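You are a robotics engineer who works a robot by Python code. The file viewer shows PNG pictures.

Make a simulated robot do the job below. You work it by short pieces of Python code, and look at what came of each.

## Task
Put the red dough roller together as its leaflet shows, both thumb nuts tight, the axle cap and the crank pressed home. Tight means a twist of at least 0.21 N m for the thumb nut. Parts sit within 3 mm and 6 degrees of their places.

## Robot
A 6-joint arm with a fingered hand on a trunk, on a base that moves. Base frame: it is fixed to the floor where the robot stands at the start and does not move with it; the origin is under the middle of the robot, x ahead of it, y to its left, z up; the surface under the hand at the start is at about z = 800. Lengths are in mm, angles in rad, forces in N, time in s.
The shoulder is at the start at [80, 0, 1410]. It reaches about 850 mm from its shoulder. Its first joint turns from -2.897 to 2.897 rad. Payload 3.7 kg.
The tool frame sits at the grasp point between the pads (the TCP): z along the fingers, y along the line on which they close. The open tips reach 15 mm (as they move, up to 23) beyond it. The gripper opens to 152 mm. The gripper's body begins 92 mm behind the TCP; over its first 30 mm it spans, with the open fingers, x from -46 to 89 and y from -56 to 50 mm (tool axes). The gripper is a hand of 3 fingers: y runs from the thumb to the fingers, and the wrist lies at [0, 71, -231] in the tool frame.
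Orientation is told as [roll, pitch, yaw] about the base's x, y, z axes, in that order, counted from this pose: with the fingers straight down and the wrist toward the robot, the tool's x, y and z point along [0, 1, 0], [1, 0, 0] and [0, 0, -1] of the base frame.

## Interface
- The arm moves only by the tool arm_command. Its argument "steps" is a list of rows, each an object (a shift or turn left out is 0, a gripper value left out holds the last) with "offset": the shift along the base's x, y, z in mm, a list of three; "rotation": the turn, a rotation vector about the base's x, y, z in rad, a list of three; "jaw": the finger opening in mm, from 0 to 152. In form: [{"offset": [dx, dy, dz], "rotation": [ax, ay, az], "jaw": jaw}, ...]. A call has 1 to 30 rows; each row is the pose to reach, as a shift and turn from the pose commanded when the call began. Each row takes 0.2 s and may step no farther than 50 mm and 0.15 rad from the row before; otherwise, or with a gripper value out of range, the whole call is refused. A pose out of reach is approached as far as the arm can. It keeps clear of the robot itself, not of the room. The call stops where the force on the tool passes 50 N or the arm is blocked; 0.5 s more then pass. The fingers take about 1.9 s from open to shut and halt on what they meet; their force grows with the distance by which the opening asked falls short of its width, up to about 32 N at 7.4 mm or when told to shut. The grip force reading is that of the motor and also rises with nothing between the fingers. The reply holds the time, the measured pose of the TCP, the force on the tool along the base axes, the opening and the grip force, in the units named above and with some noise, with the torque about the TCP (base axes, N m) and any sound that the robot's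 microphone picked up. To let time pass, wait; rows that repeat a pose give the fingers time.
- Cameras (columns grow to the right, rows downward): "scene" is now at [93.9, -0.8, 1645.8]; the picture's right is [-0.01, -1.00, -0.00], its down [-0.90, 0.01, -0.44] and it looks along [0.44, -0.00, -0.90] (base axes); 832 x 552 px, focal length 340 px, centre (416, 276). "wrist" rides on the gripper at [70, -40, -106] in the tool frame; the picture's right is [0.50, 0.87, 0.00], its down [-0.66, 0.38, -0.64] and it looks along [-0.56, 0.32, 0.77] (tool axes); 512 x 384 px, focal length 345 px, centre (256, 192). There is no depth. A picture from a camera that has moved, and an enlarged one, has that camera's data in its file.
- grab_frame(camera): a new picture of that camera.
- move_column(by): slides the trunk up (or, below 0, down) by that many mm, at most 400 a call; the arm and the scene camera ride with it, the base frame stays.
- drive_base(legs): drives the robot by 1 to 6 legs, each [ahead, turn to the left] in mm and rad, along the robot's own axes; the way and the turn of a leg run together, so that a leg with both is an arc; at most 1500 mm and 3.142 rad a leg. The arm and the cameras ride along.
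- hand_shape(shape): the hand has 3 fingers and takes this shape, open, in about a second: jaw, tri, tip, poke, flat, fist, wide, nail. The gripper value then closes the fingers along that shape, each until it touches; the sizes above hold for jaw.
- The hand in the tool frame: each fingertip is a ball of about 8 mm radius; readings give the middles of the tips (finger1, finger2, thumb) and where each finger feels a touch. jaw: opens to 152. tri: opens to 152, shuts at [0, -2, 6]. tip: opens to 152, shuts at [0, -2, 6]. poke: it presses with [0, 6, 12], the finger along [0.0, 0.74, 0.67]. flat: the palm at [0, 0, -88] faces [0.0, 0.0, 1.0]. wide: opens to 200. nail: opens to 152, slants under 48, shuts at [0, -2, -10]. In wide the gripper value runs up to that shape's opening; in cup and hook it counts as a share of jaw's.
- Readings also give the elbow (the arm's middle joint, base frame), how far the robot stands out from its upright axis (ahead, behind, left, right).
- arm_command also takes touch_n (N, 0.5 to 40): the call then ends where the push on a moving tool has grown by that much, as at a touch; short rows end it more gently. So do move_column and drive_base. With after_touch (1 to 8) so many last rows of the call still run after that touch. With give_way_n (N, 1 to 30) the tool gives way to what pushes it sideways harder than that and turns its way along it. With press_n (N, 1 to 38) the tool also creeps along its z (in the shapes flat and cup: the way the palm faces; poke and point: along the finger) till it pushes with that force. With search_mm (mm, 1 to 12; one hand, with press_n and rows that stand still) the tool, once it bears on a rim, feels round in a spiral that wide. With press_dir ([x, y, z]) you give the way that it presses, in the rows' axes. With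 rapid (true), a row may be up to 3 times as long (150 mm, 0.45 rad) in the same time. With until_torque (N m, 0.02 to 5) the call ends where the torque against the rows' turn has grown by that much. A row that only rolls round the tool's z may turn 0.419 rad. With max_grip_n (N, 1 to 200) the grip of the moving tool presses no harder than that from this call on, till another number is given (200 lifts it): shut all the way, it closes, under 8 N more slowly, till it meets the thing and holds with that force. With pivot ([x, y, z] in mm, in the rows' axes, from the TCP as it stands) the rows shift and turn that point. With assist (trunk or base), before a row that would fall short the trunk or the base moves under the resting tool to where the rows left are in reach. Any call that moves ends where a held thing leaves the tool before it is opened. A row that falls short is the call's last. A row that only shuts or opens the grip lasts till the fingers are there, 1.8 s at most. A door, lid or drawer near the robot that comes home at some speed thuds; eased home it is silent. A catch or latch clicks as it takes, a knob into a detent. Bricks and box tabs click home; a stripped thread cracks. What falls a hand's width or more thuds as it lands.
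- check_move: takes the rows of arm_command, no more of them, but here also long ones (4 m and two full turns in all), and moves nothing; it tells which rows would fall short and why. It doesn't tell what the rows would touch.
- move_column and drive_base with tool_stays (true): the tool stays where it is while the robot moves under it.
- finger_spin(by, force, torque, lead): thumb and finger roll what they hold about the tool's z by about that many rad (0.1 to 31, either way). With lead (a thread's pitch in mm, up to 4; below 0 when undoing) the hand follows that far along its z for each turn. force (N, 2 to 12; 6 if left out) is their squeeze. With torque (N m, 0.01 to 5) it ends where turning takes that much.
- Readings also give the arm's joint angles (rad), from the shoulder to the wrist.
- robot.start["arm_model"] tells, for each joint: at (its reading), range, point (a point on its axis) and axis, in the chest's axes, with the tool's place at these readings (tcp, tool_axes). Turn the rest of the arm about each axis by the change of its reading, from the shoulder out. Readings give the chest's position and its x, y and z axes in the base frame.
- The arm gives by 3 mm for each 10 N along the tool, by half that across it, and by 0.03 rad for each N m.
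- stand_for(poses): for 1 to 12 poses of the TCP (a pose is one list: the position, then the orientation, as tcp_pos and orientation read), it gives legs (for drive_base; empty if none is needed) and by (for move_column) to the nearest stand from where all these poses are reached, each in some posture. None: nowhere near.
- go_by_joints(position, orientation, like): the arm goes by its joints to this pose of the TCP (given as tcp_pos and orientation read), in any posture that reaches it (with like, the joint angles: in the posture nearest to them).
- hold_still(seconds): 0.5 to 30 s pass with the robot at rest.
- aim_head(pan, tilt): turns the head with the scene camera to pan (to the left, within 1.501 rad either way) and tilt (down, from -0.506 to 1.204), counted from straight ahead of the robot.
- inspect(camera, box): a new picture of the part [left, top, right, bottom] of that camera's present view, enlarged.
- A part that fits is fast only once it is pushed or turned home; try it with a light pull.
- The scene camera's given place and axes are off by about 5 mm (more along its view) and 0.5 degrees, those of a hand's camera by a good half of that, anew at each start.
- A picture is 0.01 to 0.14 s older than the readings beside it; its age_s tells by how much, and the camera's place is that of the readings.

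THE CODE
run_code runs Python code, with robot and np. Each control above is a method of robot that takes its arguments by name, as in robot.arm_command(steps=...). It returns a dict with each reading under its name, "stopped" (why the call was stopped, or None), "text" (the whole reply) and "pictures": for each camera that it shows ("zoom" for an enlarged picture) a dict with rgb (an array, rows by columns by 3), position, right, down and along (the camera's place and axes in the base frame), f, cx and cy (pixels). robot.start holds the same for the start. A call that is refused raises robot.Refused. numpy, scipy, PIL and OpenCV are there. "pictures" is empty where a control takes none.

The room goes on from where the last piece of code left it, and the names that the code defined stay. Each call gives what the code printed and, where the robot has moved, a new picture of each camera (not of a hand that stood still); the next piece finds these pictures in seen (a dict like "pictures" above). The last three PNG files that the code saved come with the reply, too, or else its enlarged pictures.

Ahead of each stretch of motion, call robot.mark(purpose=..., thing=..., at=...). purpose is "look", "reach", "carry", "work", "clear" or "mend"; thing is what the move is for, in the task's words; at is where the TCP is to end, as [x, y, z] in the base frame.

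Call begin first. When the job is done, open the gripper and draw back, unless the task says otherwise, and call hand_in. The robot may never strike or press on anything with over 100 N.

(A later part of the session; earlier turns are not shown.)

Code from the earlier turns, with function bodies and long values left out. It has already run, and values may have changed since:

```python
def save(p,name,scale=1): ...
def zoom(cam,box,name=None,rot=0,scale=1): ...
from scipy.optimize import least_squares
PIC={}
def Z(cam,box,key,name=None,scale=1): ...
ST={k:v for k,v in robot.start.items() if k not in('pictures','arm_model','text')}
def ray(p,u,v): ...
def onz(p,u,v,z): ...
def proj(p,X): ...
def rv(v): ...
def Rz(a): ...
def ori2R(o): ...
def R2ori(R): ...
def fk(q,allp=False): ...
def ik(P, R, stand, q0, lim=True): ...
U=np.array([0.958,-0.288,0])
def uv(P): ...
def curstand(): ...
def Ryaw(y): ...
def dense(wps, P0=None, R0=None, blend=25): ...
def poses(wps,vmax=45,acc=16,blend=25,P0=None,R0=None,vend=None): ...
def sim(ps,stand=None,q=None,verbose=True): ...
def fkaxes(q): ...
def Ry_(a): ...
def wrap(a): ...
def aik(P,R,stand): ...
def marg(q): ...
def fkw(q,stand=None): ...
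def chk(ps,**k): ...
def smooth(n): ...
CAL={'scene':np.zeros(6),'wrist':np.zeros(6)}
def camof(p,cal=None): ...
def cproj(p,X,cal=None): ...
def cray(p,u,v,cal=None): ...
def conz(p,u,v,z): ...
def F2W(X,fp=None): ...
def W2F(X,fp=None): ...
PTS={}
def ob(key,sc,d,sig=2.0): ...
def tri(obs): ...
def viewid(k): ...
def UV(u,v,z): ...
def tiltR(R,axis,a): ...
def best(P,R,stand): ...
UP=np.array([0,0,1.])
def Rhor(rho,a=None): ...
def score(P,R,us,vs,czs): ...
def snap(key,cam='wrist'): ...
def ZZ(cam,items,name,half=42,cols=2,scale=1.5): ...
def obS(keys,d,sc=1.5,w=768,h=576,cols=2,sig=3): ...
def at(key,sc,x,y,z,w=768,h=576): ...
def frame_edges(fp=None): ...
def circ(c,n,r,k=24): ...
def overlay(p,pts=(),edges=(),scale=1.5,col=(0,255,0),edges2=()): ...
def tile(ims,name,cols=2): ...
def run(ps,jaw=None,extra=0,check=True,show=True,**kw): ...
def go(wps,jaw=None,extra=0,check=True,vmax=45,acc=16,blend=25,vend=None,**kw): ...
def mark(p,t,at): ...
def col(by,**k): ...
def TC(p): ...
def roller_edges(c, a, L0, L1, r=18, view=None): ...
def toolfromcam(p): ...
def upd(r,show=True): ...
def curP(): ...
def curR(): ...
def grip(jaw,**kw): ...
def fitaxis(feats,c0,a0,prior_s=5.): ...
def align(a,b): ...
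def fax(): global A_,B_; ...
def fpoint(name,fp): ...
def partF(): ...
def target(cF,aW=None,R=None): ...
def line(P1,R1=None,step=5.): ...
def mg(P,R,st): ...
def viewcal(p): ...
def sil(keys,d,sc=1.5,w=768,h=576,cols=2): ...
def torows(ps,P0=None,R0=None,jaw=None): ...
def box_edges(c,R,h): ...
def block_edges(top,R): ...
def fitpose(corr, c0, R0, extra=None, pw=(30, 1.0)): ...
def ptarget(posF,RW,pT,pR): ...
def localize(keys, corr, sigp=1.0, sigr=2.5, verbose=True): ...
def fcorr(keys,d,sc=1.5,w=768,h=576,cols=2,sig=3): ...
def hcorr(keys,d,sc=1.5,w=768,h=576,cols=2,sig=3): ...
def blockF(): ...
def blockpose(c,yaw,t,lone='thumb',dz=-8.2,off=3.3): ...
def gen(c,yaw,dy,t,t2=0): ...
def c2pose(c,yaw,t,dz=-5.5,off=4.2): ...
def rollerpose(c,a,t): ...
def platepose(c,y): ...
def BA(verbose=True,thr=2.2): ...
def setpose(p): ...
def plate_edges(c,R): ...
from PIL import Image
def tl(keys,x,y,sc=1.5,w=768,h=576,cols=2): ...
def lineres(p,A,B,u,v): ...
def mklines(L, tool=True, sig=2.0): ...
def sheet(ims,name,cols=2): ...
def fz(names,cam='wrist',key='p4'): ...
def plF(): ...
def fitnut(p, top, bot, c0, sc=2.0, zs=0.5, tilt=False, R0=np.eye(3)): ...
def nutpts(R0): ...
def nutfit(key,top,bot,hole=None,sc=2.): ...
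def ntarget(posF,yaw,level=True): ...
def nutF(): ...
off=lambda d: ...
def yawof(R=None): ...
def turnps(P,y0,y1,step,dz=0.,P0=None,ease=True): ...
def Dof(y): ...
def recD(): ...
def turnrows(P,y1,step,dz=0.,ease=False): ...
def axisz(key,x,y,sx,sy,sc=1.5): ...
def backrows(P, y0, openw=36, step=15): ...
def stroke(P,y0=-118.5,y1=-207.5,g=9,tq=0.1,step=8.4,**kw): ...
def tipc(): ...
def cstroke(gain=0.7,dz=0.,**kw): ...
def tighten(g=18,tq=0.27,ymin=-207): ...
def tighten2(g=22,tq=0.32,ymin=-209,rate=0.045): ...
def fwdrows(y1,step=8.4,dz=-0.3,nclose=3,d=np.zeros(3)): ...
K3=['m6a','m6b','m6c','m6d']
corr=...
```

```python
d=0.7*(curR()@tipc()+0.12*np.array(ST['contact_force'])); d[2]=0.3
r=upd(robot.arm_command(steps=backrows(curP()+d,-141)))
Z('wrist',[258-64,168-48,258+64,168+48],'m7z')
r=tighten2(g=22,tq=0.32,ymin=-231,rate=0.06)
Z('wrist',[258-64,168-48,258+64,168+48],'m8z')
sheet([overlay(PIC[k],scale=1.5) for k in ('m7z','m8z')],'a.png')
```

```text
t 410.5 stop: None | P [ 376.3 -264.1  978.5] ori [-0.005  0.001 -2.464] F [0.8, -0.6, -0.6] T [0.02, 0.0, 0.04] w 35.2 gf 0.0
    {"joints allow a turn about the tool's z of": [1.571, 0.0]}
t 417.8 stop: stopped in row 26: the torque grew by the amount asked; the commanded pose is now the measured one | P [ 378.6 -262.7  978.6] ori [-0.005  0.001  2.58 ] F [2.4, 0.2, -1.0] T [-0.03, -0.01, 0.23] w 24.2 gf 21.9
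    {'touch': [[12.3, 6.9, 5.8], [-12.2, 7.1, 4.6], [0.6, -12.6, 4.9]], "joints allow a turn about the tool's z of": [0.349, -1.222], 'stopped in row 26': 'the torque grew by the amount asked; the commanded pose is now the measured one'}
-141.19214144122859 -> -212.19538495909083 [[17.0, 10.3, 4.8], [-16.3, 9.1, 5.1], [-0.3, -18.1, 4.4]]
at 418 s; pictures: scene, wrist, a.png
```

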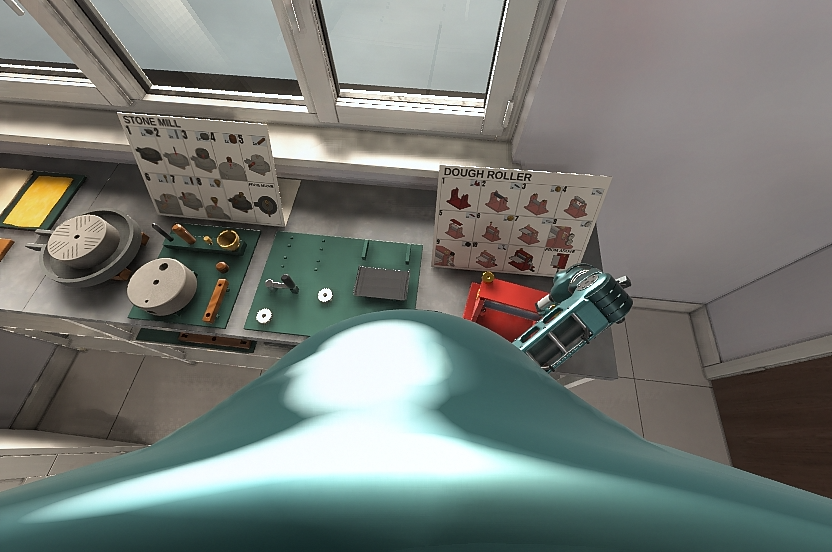

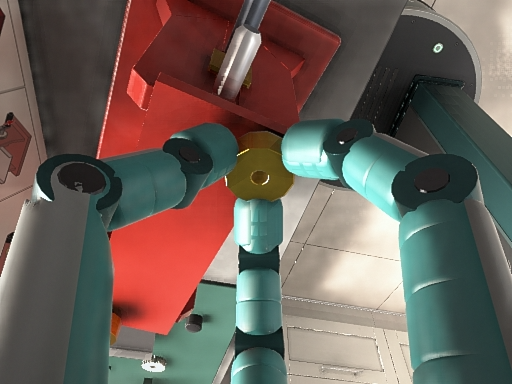

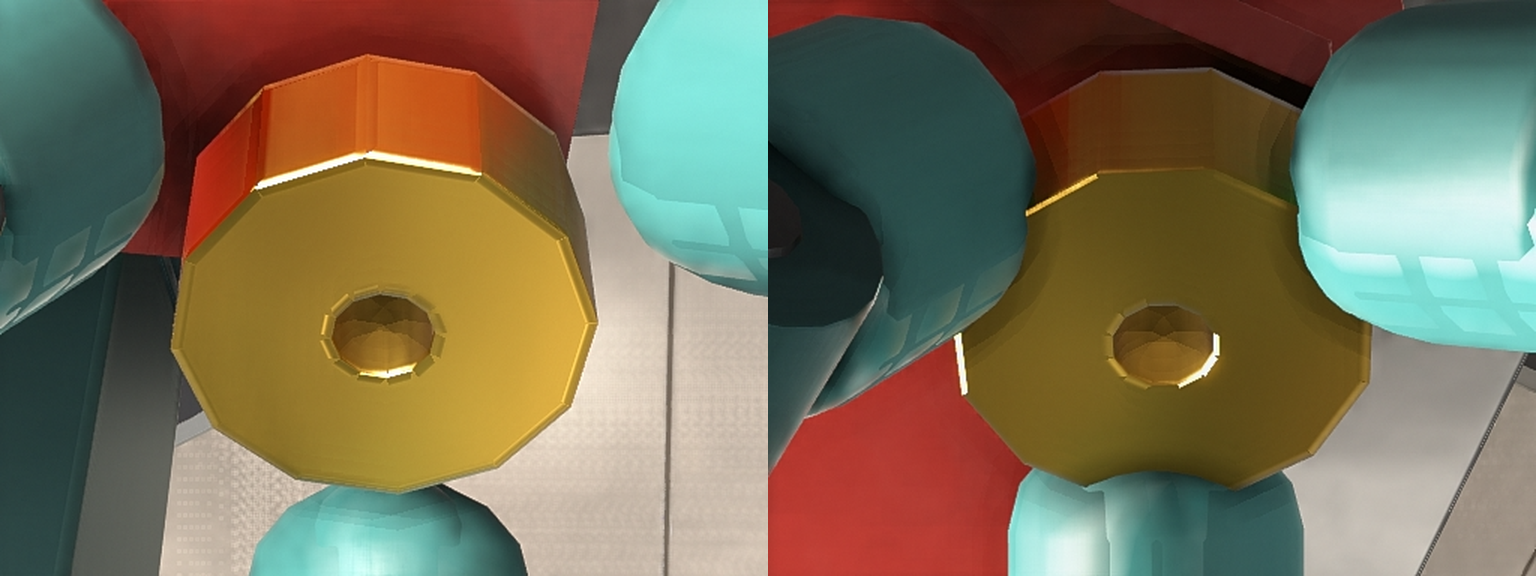

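```python
sheet([overlay(PIC[k],scale=1.5).resize((768,576)) for k in ('w36_tL','w36_tR','w36_nL','w36_nR')],'a.png')
print([k for k in PIC if PIC[k]['cam']=='scene'])
print({k:np.round(uv(v),1) for k,v in PTS.items() if 'tr' in k.lower()})
snap('s7','scene')
p=Z('scene',[436,160,616,280],'s7l'); overlay(p,scale=1.8).save('b.png'); print(p['rgb'].shape)
```

```text
['s0_rollers', 's0_left', 's0_right', 's0_dark', 's0_light', 's0_crank', 's0_gear1', 's0_gear2', 's0_nut1', 's0_nut2', 's0_blk1', 's0_plate', 's0_tray', 's0_cap', 's0_blk2', 'S0', 'S1', 's1_frame', 's1_leaf', 's1_fL', 's1_fR', 's3_frame', 's5_frame', 's8', 's9', 's9_L', 's9_R', 's10', 's11', 's12', 's12b', 's24', 's30_frame', 's30_plate', 's30_tray', 's33_L', 's33_R', 's36', 'p0s']
{'trFL': array([572.8, 350.9, 847.1]), 'trFR': array([572.1, 205.7, 847.1]), 'trNL': array([483.5, 351.1, 847.2]), 'trNR': array([482.5, 205.8, 846.9]), 'trbNR': array([483. , 206.8, 835.5])}
(552, 832, 3)
at 418 s; pictures: a.png, b.png
```

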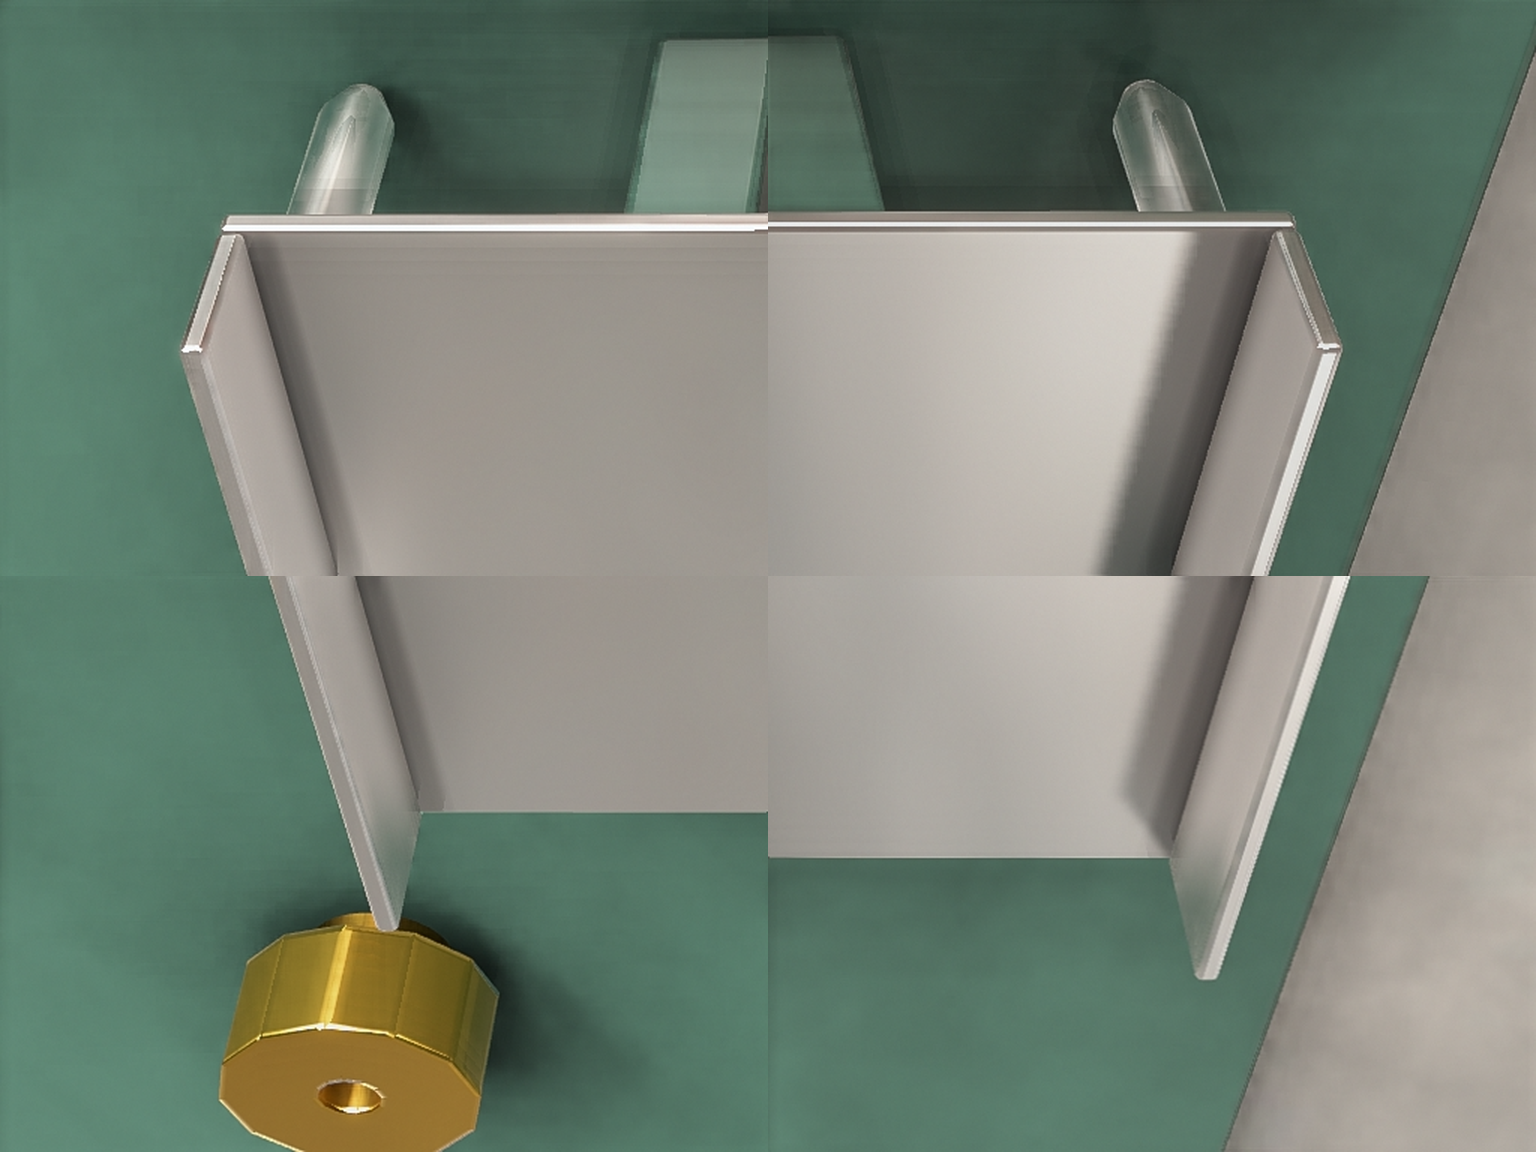

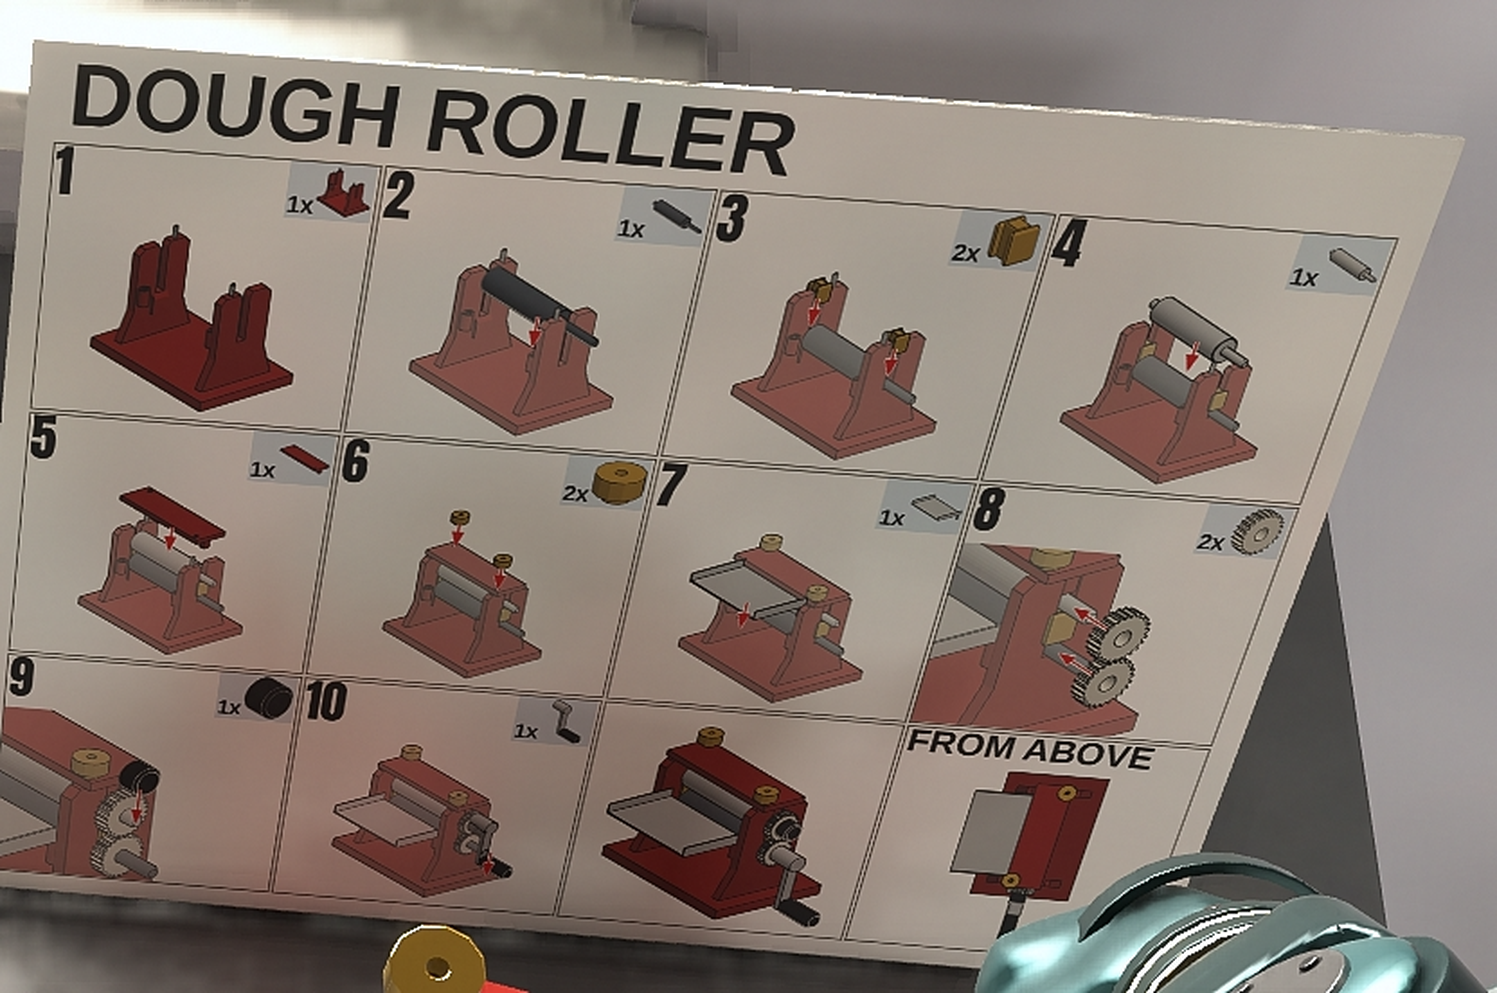

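```python
def crop(key,cx,cy,hw=48,sc=8):
    im=Image.fromarray(PIC[key]['rgb']).crop((cx-hw,cy-hw*3//4,cx+hw,cy+hw*3//4)); return im.resize((im.width*sc,im.height*sc),Image.BICUBIC)
sheet([crop('p0',150,280),crop('p0',385,280),overlay(PIC['w1_tray'],scale=1.5).resize((768,576)),overlay(PIC['w2_trF'],scale=1.5).resize((768,576))],'a.png')
for k in ('w36_tL','p0','w1_tray','w2_trF'): print(k,np.round(uv(PIC[k]['position']),1))
```

```text
w36_tL [725.7 280.1 995.7]
p0 [727.6 283.1 946.8]
w1_tray [ 514.3  453.  1167. ]
w2_trF [ 607.3  471.3 1168.1]
at 418 s; pictures: a.png
```

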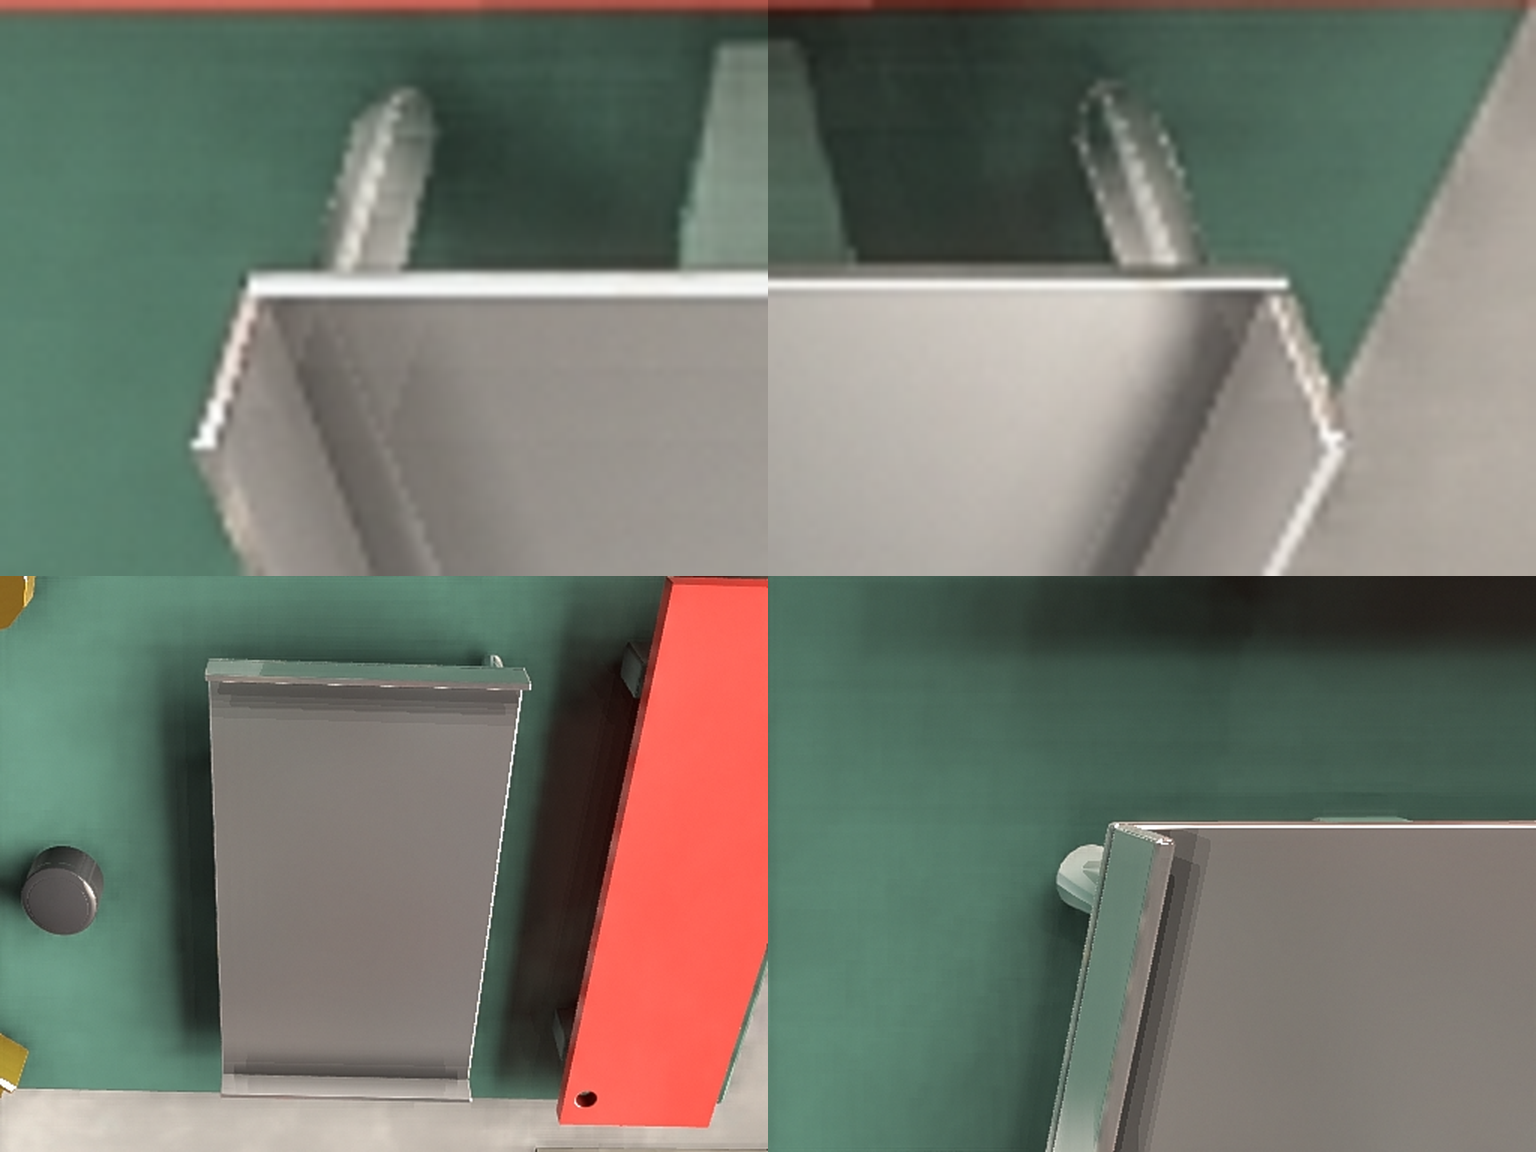

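```python
K36=['w36_tL','w36_tR','w36_nL','w36_nR']
def trpt(n,q):
    L,Wd,Hr,t,xp,yp,zt,zc,rp=q
    s=1 if n[-1]=='L' else -1
    return np.array({'ft':(0,s*Wd,Hr),'fb':(0,s*Wd,-t),'nt':(-L,s*Wd,Hr),'ni':(-L,s*(Wd-t),0),'tip':(xp,s*yp,zt),'cone':(xp,s*yp,zc)}[n[:-1]],float)
obsT=[]
for n,(x,y),sg in [('ftL',(181,349),2),('ftR',(1341,349),2),('fbL',(225,216),2),('fbR',(1293,213),2),('ntL',(378,929),2),('ntR',(1217,979),2),('niL',(423,812),2),('niR',(1170,857),2),('tipL',(365,92),4),('tipR',(1141,88),4),('coneL',(358,118),3),('coneR',(1150,114),3)]:
    k,u,v=tl(K36,x,y); obsT.append((n,k,u,v,sg/1.5,0))
for n,(x,y),sg in [('ftL',(194,443),4),('fbL',(250,272),4),('tipL',(406,97),6),('coneL',(392,127),6)]: obsT.append((n,'p0',102+x/8,244+y/8,sg/8,1))
for n,(x,y),sg in [('ftR',(1346,440),4),('fbR',(1287,268),4),('tipR',(1103,90),6),('coneR',(1120,124),6)]: obsT.append((n,'p0',337+(x-768)/8,244+y/8,sg/8,1))
for n,(x,y),sg in [('ftL',(1163,839),3),('fbL',(1113,823),3),('coneL',(1091,878),4)]: obsT.append((n,'w2_trF',(x-768)/1.5,(y-576)/1.5,sg/1.5,2))
q0=np.array([90,73.2,11.6,1.6,-6,68.3,-21,-17,3]); c0=UV(572.5,278.3,835.5); th0=np.arctan2(U[1],U[0]) if 'U' in globals() else -0.292
def fT(x):
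    q=x[:9]; c=c0+x[9:12]; R=Rz(th0+x[12]); res=[]
    for n,k,u,v,s,iv in obsT:
        res+=list((cproj(PIC[k],c+R@trpt(n,q),{'wrist':CAL['wrist']+x[13+6*iv:19+6*iv]})[0]-[u,v])/s)
    e=x[13:].reshape(3,6)
    return np.r_[res,(e[:,:3]/1.0).ravel(),(e[:,3:]/2.5).ravel(),(q[5]-68.3)/0.3,q[8]-3,(c[2]-835.5)/0.7]
s=least_squares(fT,np.r_[q0,0,0,0,0,np.zeros(18)]); TQ=s.x[:9]; TC0=c0+s.x[9:12]; TTH=th0+s.x[12]
print(TQ.round(2),uv(TC0),np.degrees(TTH),s.fun.round(1),np.sqrt(np.diag(np.linalg.pinv(s.jac.T@s.jac)))[:9].round(2))
```

```text
[ 89.43  73.2   11.77   1.58  -6.71  68.4  -22.5  -19.42   3.  ] [572.345 278.452 835.727] -16.95921368194757 [-0.4  0.4  0.6 -0.7  0.4 -0.2 -0.7 -0.2  0.5 -0.2 -0.2 -0.4 -0.7 -0.2  0.1  0.8  0.3  0.2  0.3  0.3  0.   0.3  0.3  0.5 -0.3  0.5 -0.3 -0.1  0.3 -0.7  1.1
 -0.3  0.8  0.2 -1.1 -0.   0.4 -0.  -0.5 -0.3 -0.2  0.5  0.5  0.2 -0.4 -1.   0.1 -0.4  0.1 -0.2 -0.   0.2  0.1  0.1  0.  -0.1 -0.1 -0.1  0.2 -0.1  0.1  0.1
  0.1  0.   0.3  0.   0.3] [0.47 0.28 0.17 0.15 0.33 0.24 0.43 0.4  1.  ]
at 418 s; pictures: none, as the robot has not moved
```

```python
mark('clear','thumb nut',curP()+[0,0,25])
r=upd(robot.hand_shape(shape='wide')); print(r['fingertips'])
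RT=Rz(TTH)
def tray_edges(c,R):
    L,Wd,Hr,t,xp,yp,zt,zc,rp=TQ; E=[]; P=lambda x,y,z:c+R@np.array([x,y,z],float)
    for s in (1,-1):
        q=[P(0,s*Wd,Hr),P(-L,s*Wd,Hr),P(-L,s*Wd,-t),P(0,s*Wd,-t)]; E+=list(zip(q,q[1:]+q[:1]))
        E+=[(P(xp,s*yp,-t),P(xp,s*yp,zt))]+circ(P(xp,s*yp,zc),R[:,2],3)
    E+=[(P(0,Wd,0),P(0,-Wd,0)),(P(-L,Wd,0),P(-L,-Wd,0))]
    return E
aT_=56.
Rg=Ryaw(TTH-np.radians(120))
Pg=TC0+RT@np.array([-TQ[0]+aT_-46.5,0,0])
Ph=Pg+[0,0,45]
P0=curP();R0=curR()
wp=[(P0+[0,0,24],R0),(UV(455,40,1003),Ryaw(np.radians(-170))),(UV(485,230,965),Ryaw(np.radians(-141))),(Ph+[0,0,25],Rg),(Ph,Rg)]
ps=poses(wp,vmax=46,acc=14,blend=40,vend=12)
print(len(ps),[tuple(int(x) for x in uv(p[0])) for p in ps],[mg(p[0],p[1],curstand())[0] for p in ps])
mark('reach','tray',Pg+[0,0,6])
r=run(ps,jaw=(2,190),extra=1); print(r['fingertips'])
snap('t0')
overlay(PIC['t0'],edges=tray_edges(TC0,RT),edges2=circ(PTS['cap'] if 'cap' in PTS else UV(429.9,271.2,828.5),UP,12),scale=2.5).save('a.png')
```

```text
t 418.7 stop: None | P [ 376.7 -264.   977.4] ori [-0.004 -0.001  2.574] F [1.5, -0.4, 0.3] T [-0.02, 0.02, -0.03] w 159.4 gf 0.0
[[90.5, 51.8, -5.1], [-89.5, 50.8, -4.0], [0.1, -99.7, -5.6]]
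15 [(436, -144, 990), (438, -124, 999), (441, -94, 1001), (445, -60, 1002), (448, -27, 1002), (451, 5, 1002), (456, 42, 1000), (462, 85, 993), (469, 128, 985), (476, 171, 976), (482, 213, 965), (488, 249, 940), (491, 269, 912), (492, 278, 892), (492, 278, 880)] [0.37, 0.39, 0.45, 0.47, 0.44, 0.41, 0.39, 0.41, 0.45, 0.49, 0.54, 0.64, 0.73, 0.76, 0.79]
t 422.5 stop: None | P [552.1 124.3 881.7] ori [-0.001 -0.    -2.392] F [0.3, 0.4, 0.0] T [0.01, -0.02, 0.01] w 189.5 gf 0.0
    {"joints allow a turn about the tool's z of": [0.524, -1.92]}
[[89.0, 50.6, -6.3], [-89.5, 51.8, -6.4], [0.4, -103.1, -6.3]]
at 422 s; pictures: scene, wrist, a.png
```

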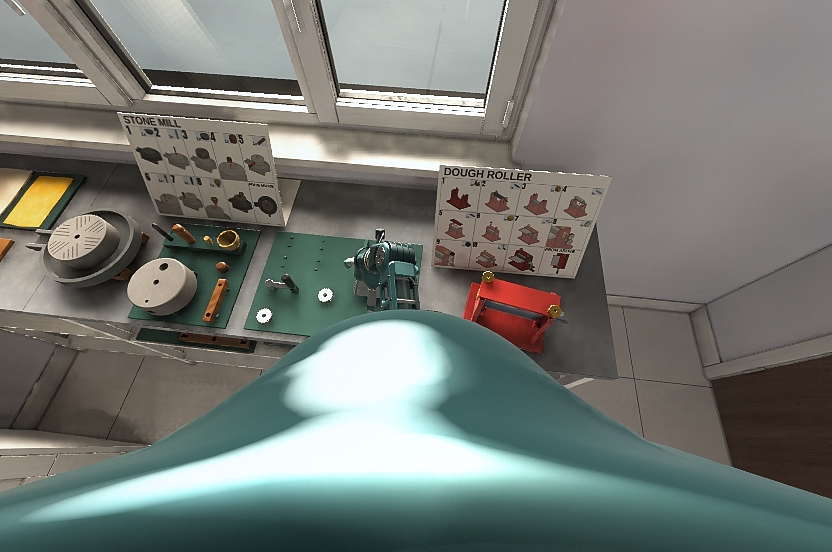

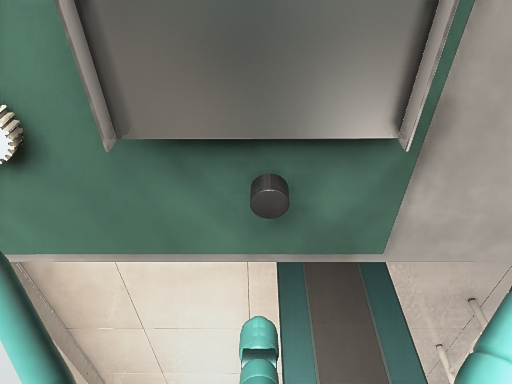

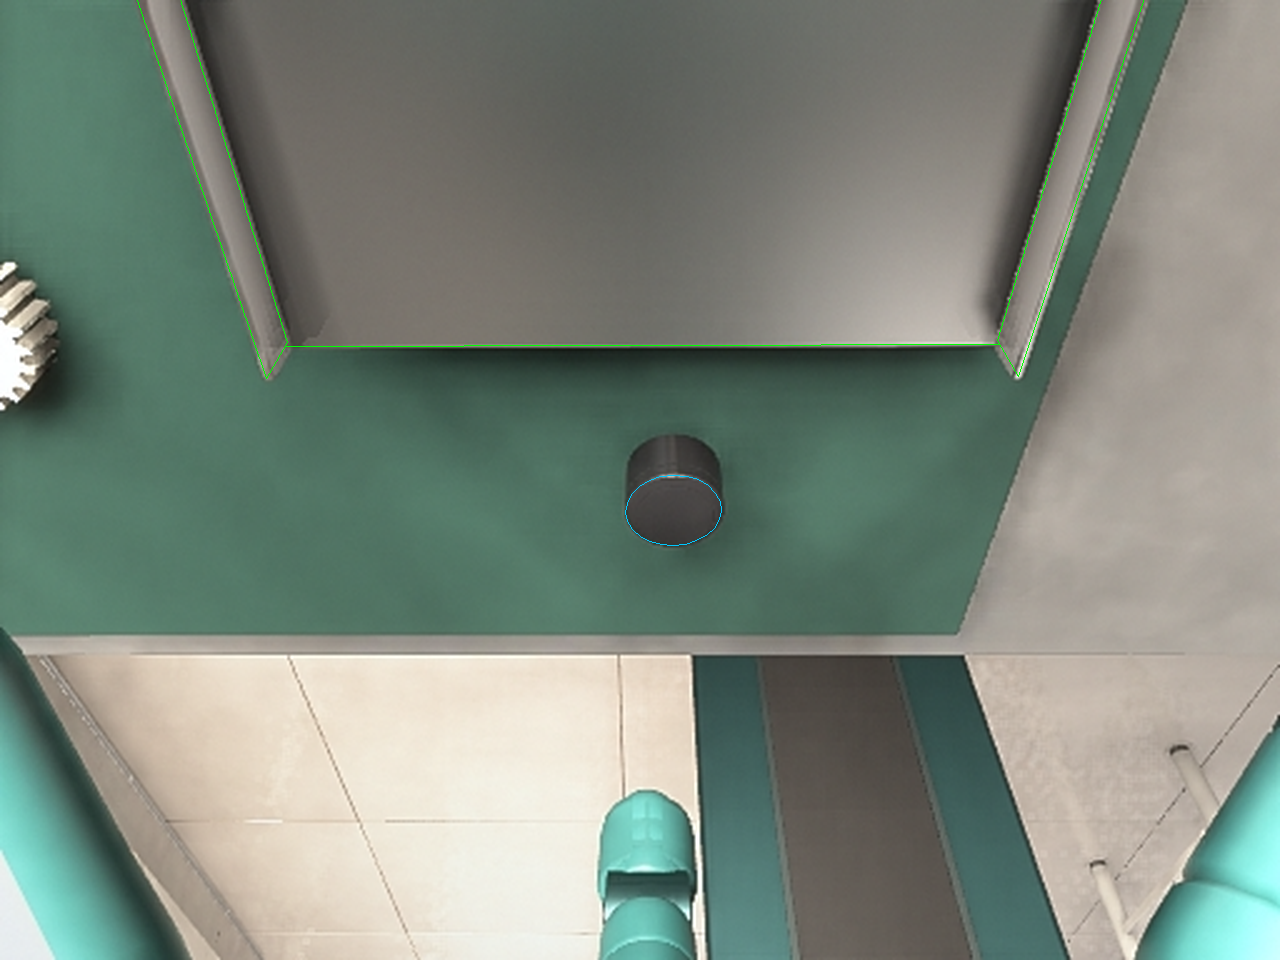

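```python
Vt=RT[:,1]
Rg=tiltR(Ryaw(TTH-np.radians(120)),Vt,np.radians(3))
print('near finger dir',(Rg@np.array([-.866,.5,0])).round(3))
Pg=TC0+RT@np.array([-TQ[0]+aT_-46.5,0,0]); Pg[2]=844.7
mark('reach','tray',Pg)
ps=poses([(Pg+[0,0,12],Rg),(Pg,Rg)],vmax=16,acc=8,blend=8)
r=run(ps,jaw=(0,184),extra=1); print(r['fingertips'])
def tipsT(): return np.array([RT.T@(curP()+curR()@np.array(t)-TC0) for t in ST['fingertips']]).round(1)
print(tipsT())
r=upd(robot.arm_command(steps=[{'jaw':152.}],max_grip_n=4)); print(r['fingertips']); print(tipsT())
```

```text
near finger dir [-0.955  0.291  0.052]
t 423.7 stop: None | P [550.1 127.1 845.9] ori [-0.046 -0.027 -2.39 ] F [-0.3, 0.1, 0.1] T [0.04, 0.02, -0.02] w 183.8 gf 0.1
    {"joints allow a turn about the tool's z of": [0.524, -1.571]}
[[86.8, 49.9, -4.0], [-87.5, 49.4, -4.4], [-0.2, -101.4, -4.2]]
[[ -31.6  -85.2   11.5]
 [-182.     2.4   19.9]
 [ -31.2   89.3   11.7]]
t 424.8 stop: None | P [551.5 126.5 845.7] ori [-0.042 -0.026 -2.391] F [-0.1, -0.8, 0.9] T [-0.09, -0.04, -0.05] w 162.7 gf 4.1
    {'mean force': [0.17, -0.62, 0.86], 'touch': [[77.2, 41.3, -2.2], None, [3.4, -86.8, -0.7]], "joints allow a turn about the tool's z of": [0.524, -1.571]}
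[[81.3, 47.3, 1.3], [-73.9, 42.9, 3.7], [0.1, -92.1, 2.1]]
[[ -33.9  -80.4    6.4]
 [-165.9    1.2   10.5]
 [ -34.3   80.9    5.4]]
at 425 s; pictures: scene, wrist
```

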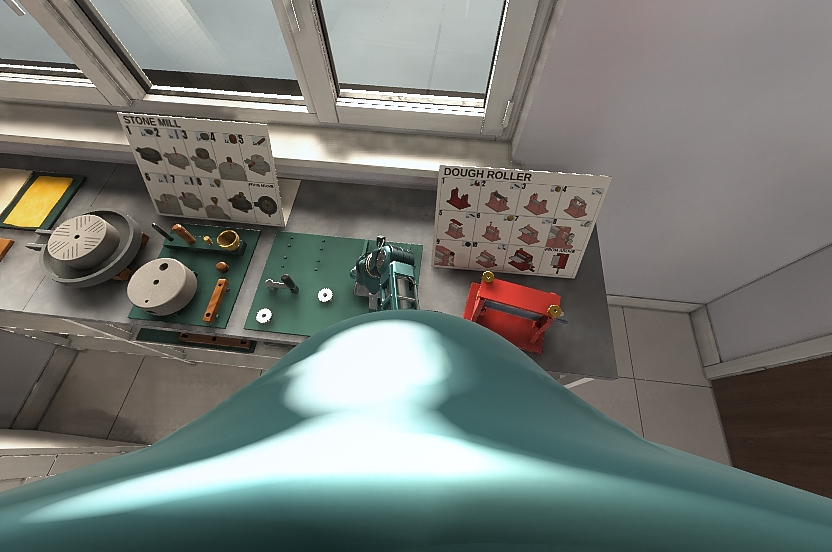

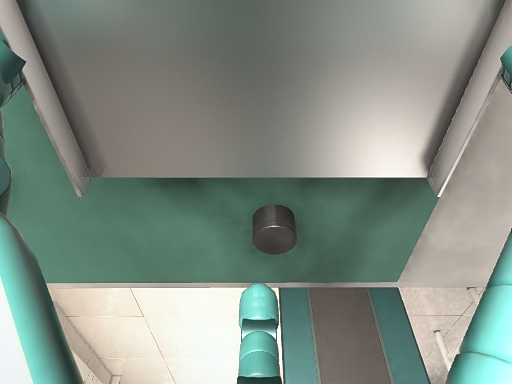

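```python
r=upd(robot.arm_command(steps=[{'jaw':52.}],max_grip_n=4)); print(r['fingertips']); print(tipsT())
snap('t1')
overlay(PIC['t1'],edges=tray_edges(TC0,RT),edges2=circ(UV(429.9,271.2,828.5),UP,12),scale=2.5).save('a.png')
```

```text
t 425.1 stop: None | P [551.4 126.4 845.8] ori [-0.042 -0.025 -2.392] F [0.0, -1.5, 0.7] T [-0.04, -0.07, -0.03] w 161.4 gf 4.3
    {'mean force': [0.42, -0.66, 1.13], 'touch': [[78.1, 40.3, -1.0], None, [3.5, -86.1, -1.5]], "joints allow a turn about the tool's z of": [0.524, -1.571]}
[[81.3, 47.3, 1.3], [-73.9, 42.9, 3.7], [0.1, -92.1, 2.1]]
[[ -34.   -80.6    6.5]
 [-166.     1.1   10.5]
 [ -34.3   80.8    5.6]]
at 425 s; pictures: scene, wrist, a.png
```

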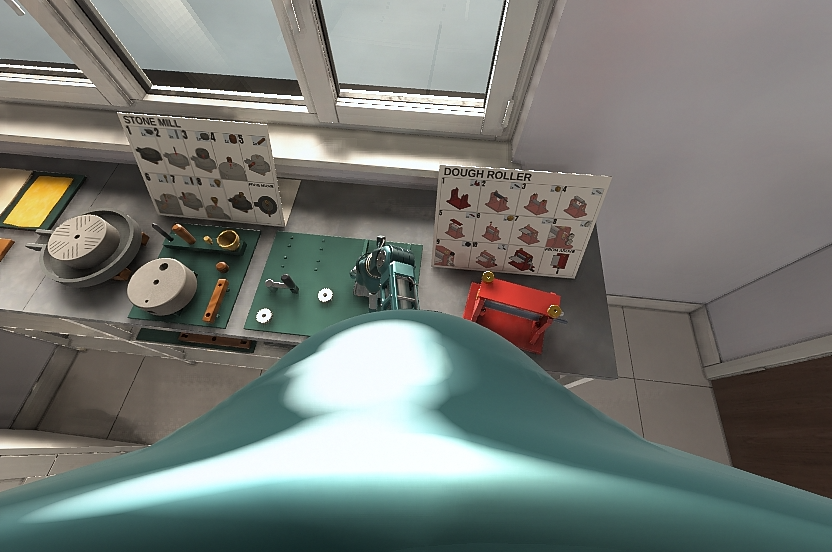

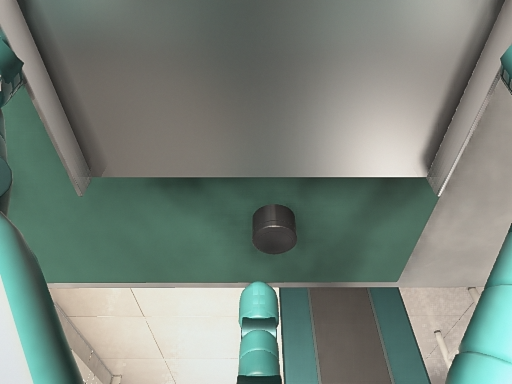

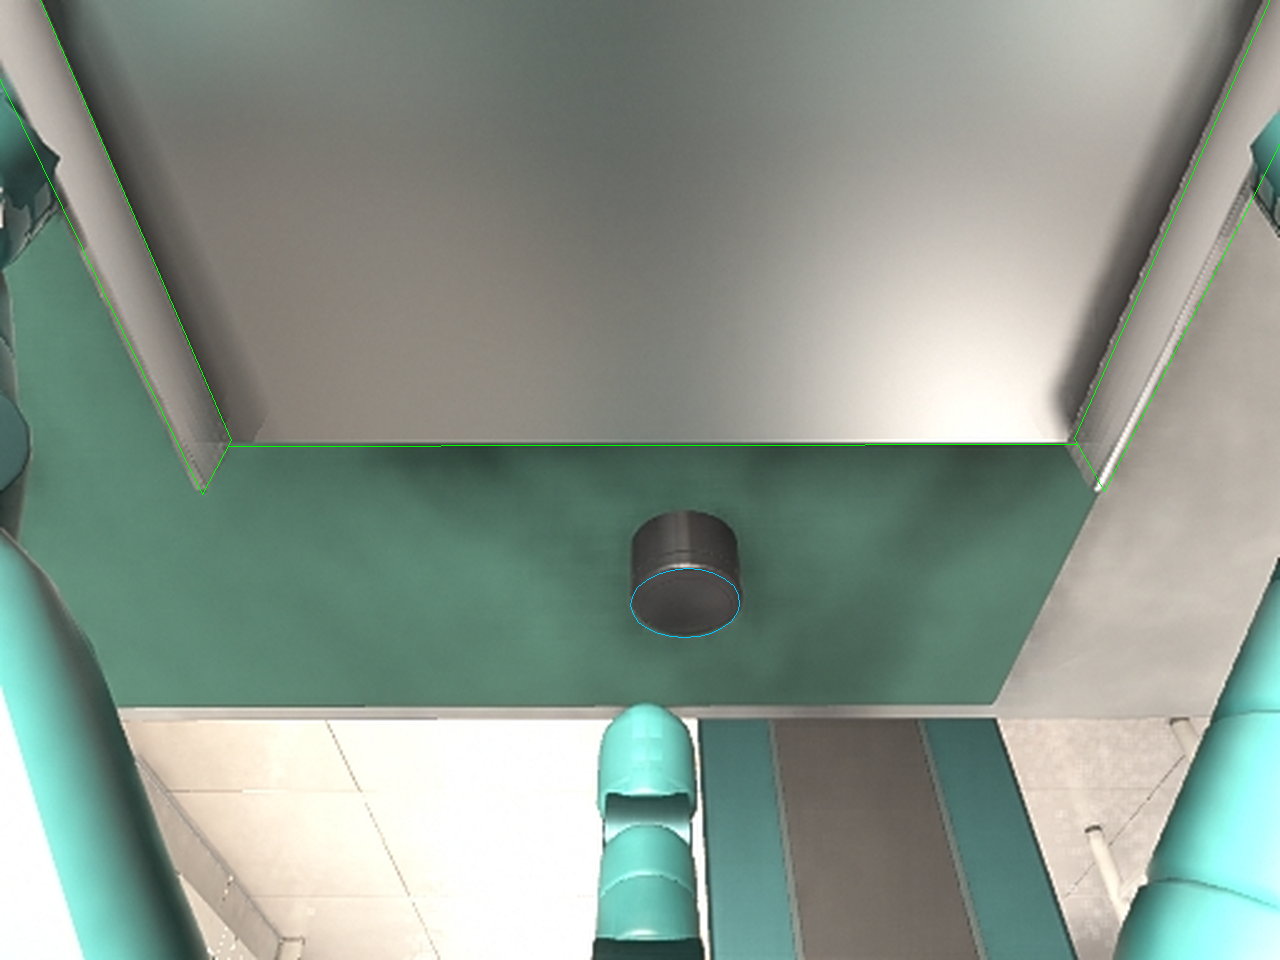

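```python
r=upd(robot.arm_command(steps=[{'jaw':50.}]*4,max_grip_n=14)); print(r['fingertips']); print(tipsT())
```

```text
t 426.1 stop: None | P [553.6 125.7 846.6] ori [-0.04  -0.02  -2.394] F [0.8, 0.1, 4.5] T [0.05, -0.2, -0.1] w 150.0 gf 13.7
    {'mean force': [0.89, -0.6, 2.55], 'touch': [[76.9, 41.3, -0.5], None, [2.3, -85.3, 0.0]], "joints allow a turn about the tool's z of": [0.524, -1.571]}
[[79.9, 45.9, 2.2], [-50.3, 29.7, 10.9], [-0.1, -90.0, 3.7]]
[[ -32.4  -78.8    6.4]
 [-137.     0.7    2.7]
 [ -33.2   78.9    5.4]]
at 426 s; pictures: scene, wrist
```

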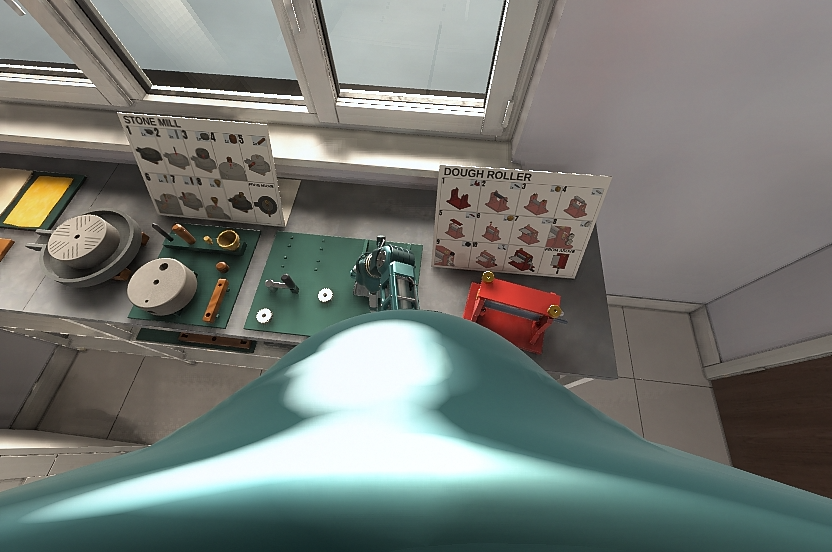

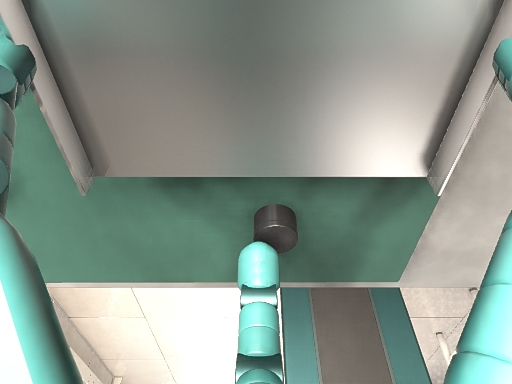

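```python
r=upd(robot.arm_command(steps=[{'offset':[0,0,0.4*k],'jaw':50.} for k in (1,2,3,3)],max_grip_n=21)); print(r['fingertips']); print(tipsT())
```

```text
t 427.0 stop: None | P [552.2 126.6 847.8] ori [-0.042 -0.02  -2.394] F [2.0, -0.5, 3.4] T [0.11, -0.15, -0.14] w 119.9 gf 20.8
    {'touch': [[76.9, 41.5, -0.3], None, [2.0, -84.8, 1.5]], "joints allow a turn about the tool's z of": [0.524, -1.571]}
[[79.9, 45.9, 2.2], [-39.4, 23.7, 12.1], [-0.1, -90.0, 3.7]]
[[ -33.9  -78.3    7.5]
 [-126.2    0.9    2.1]
 [ -34.7   79.4    6.6]]
at 427 s; pictures: scene, wrist
```

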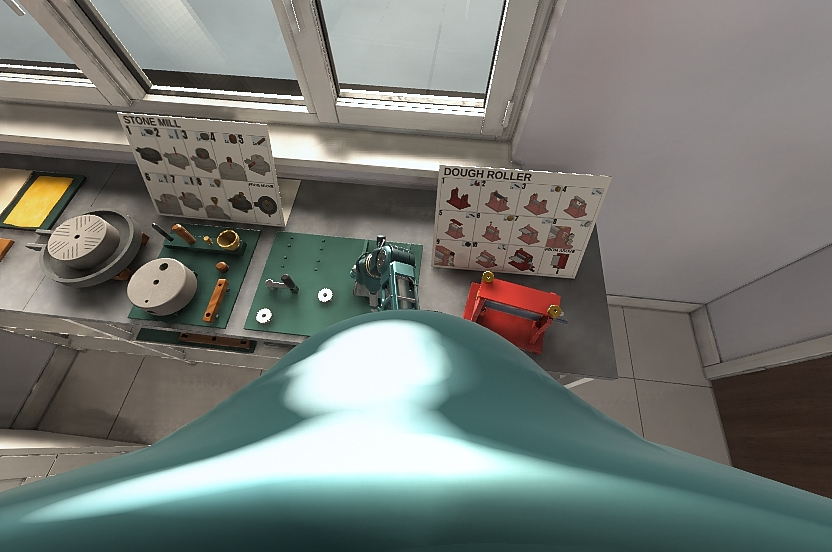

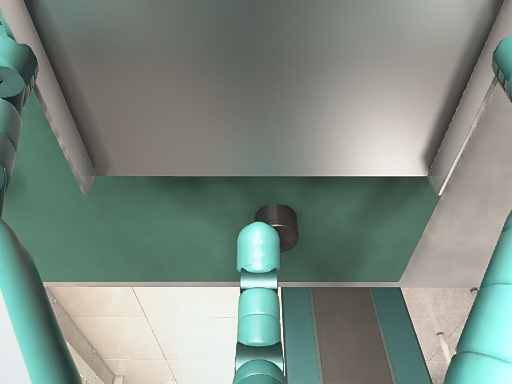

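```python
snap('t2')
KT=['t2a','t2b','t2c','t2d']
ZZ('wrist',dict(zip(KT,[(80,175),(440,175),(48,36),(464,36)])),'b.png',half=48)
```

```text
at 427 s; pictures: b.png
```

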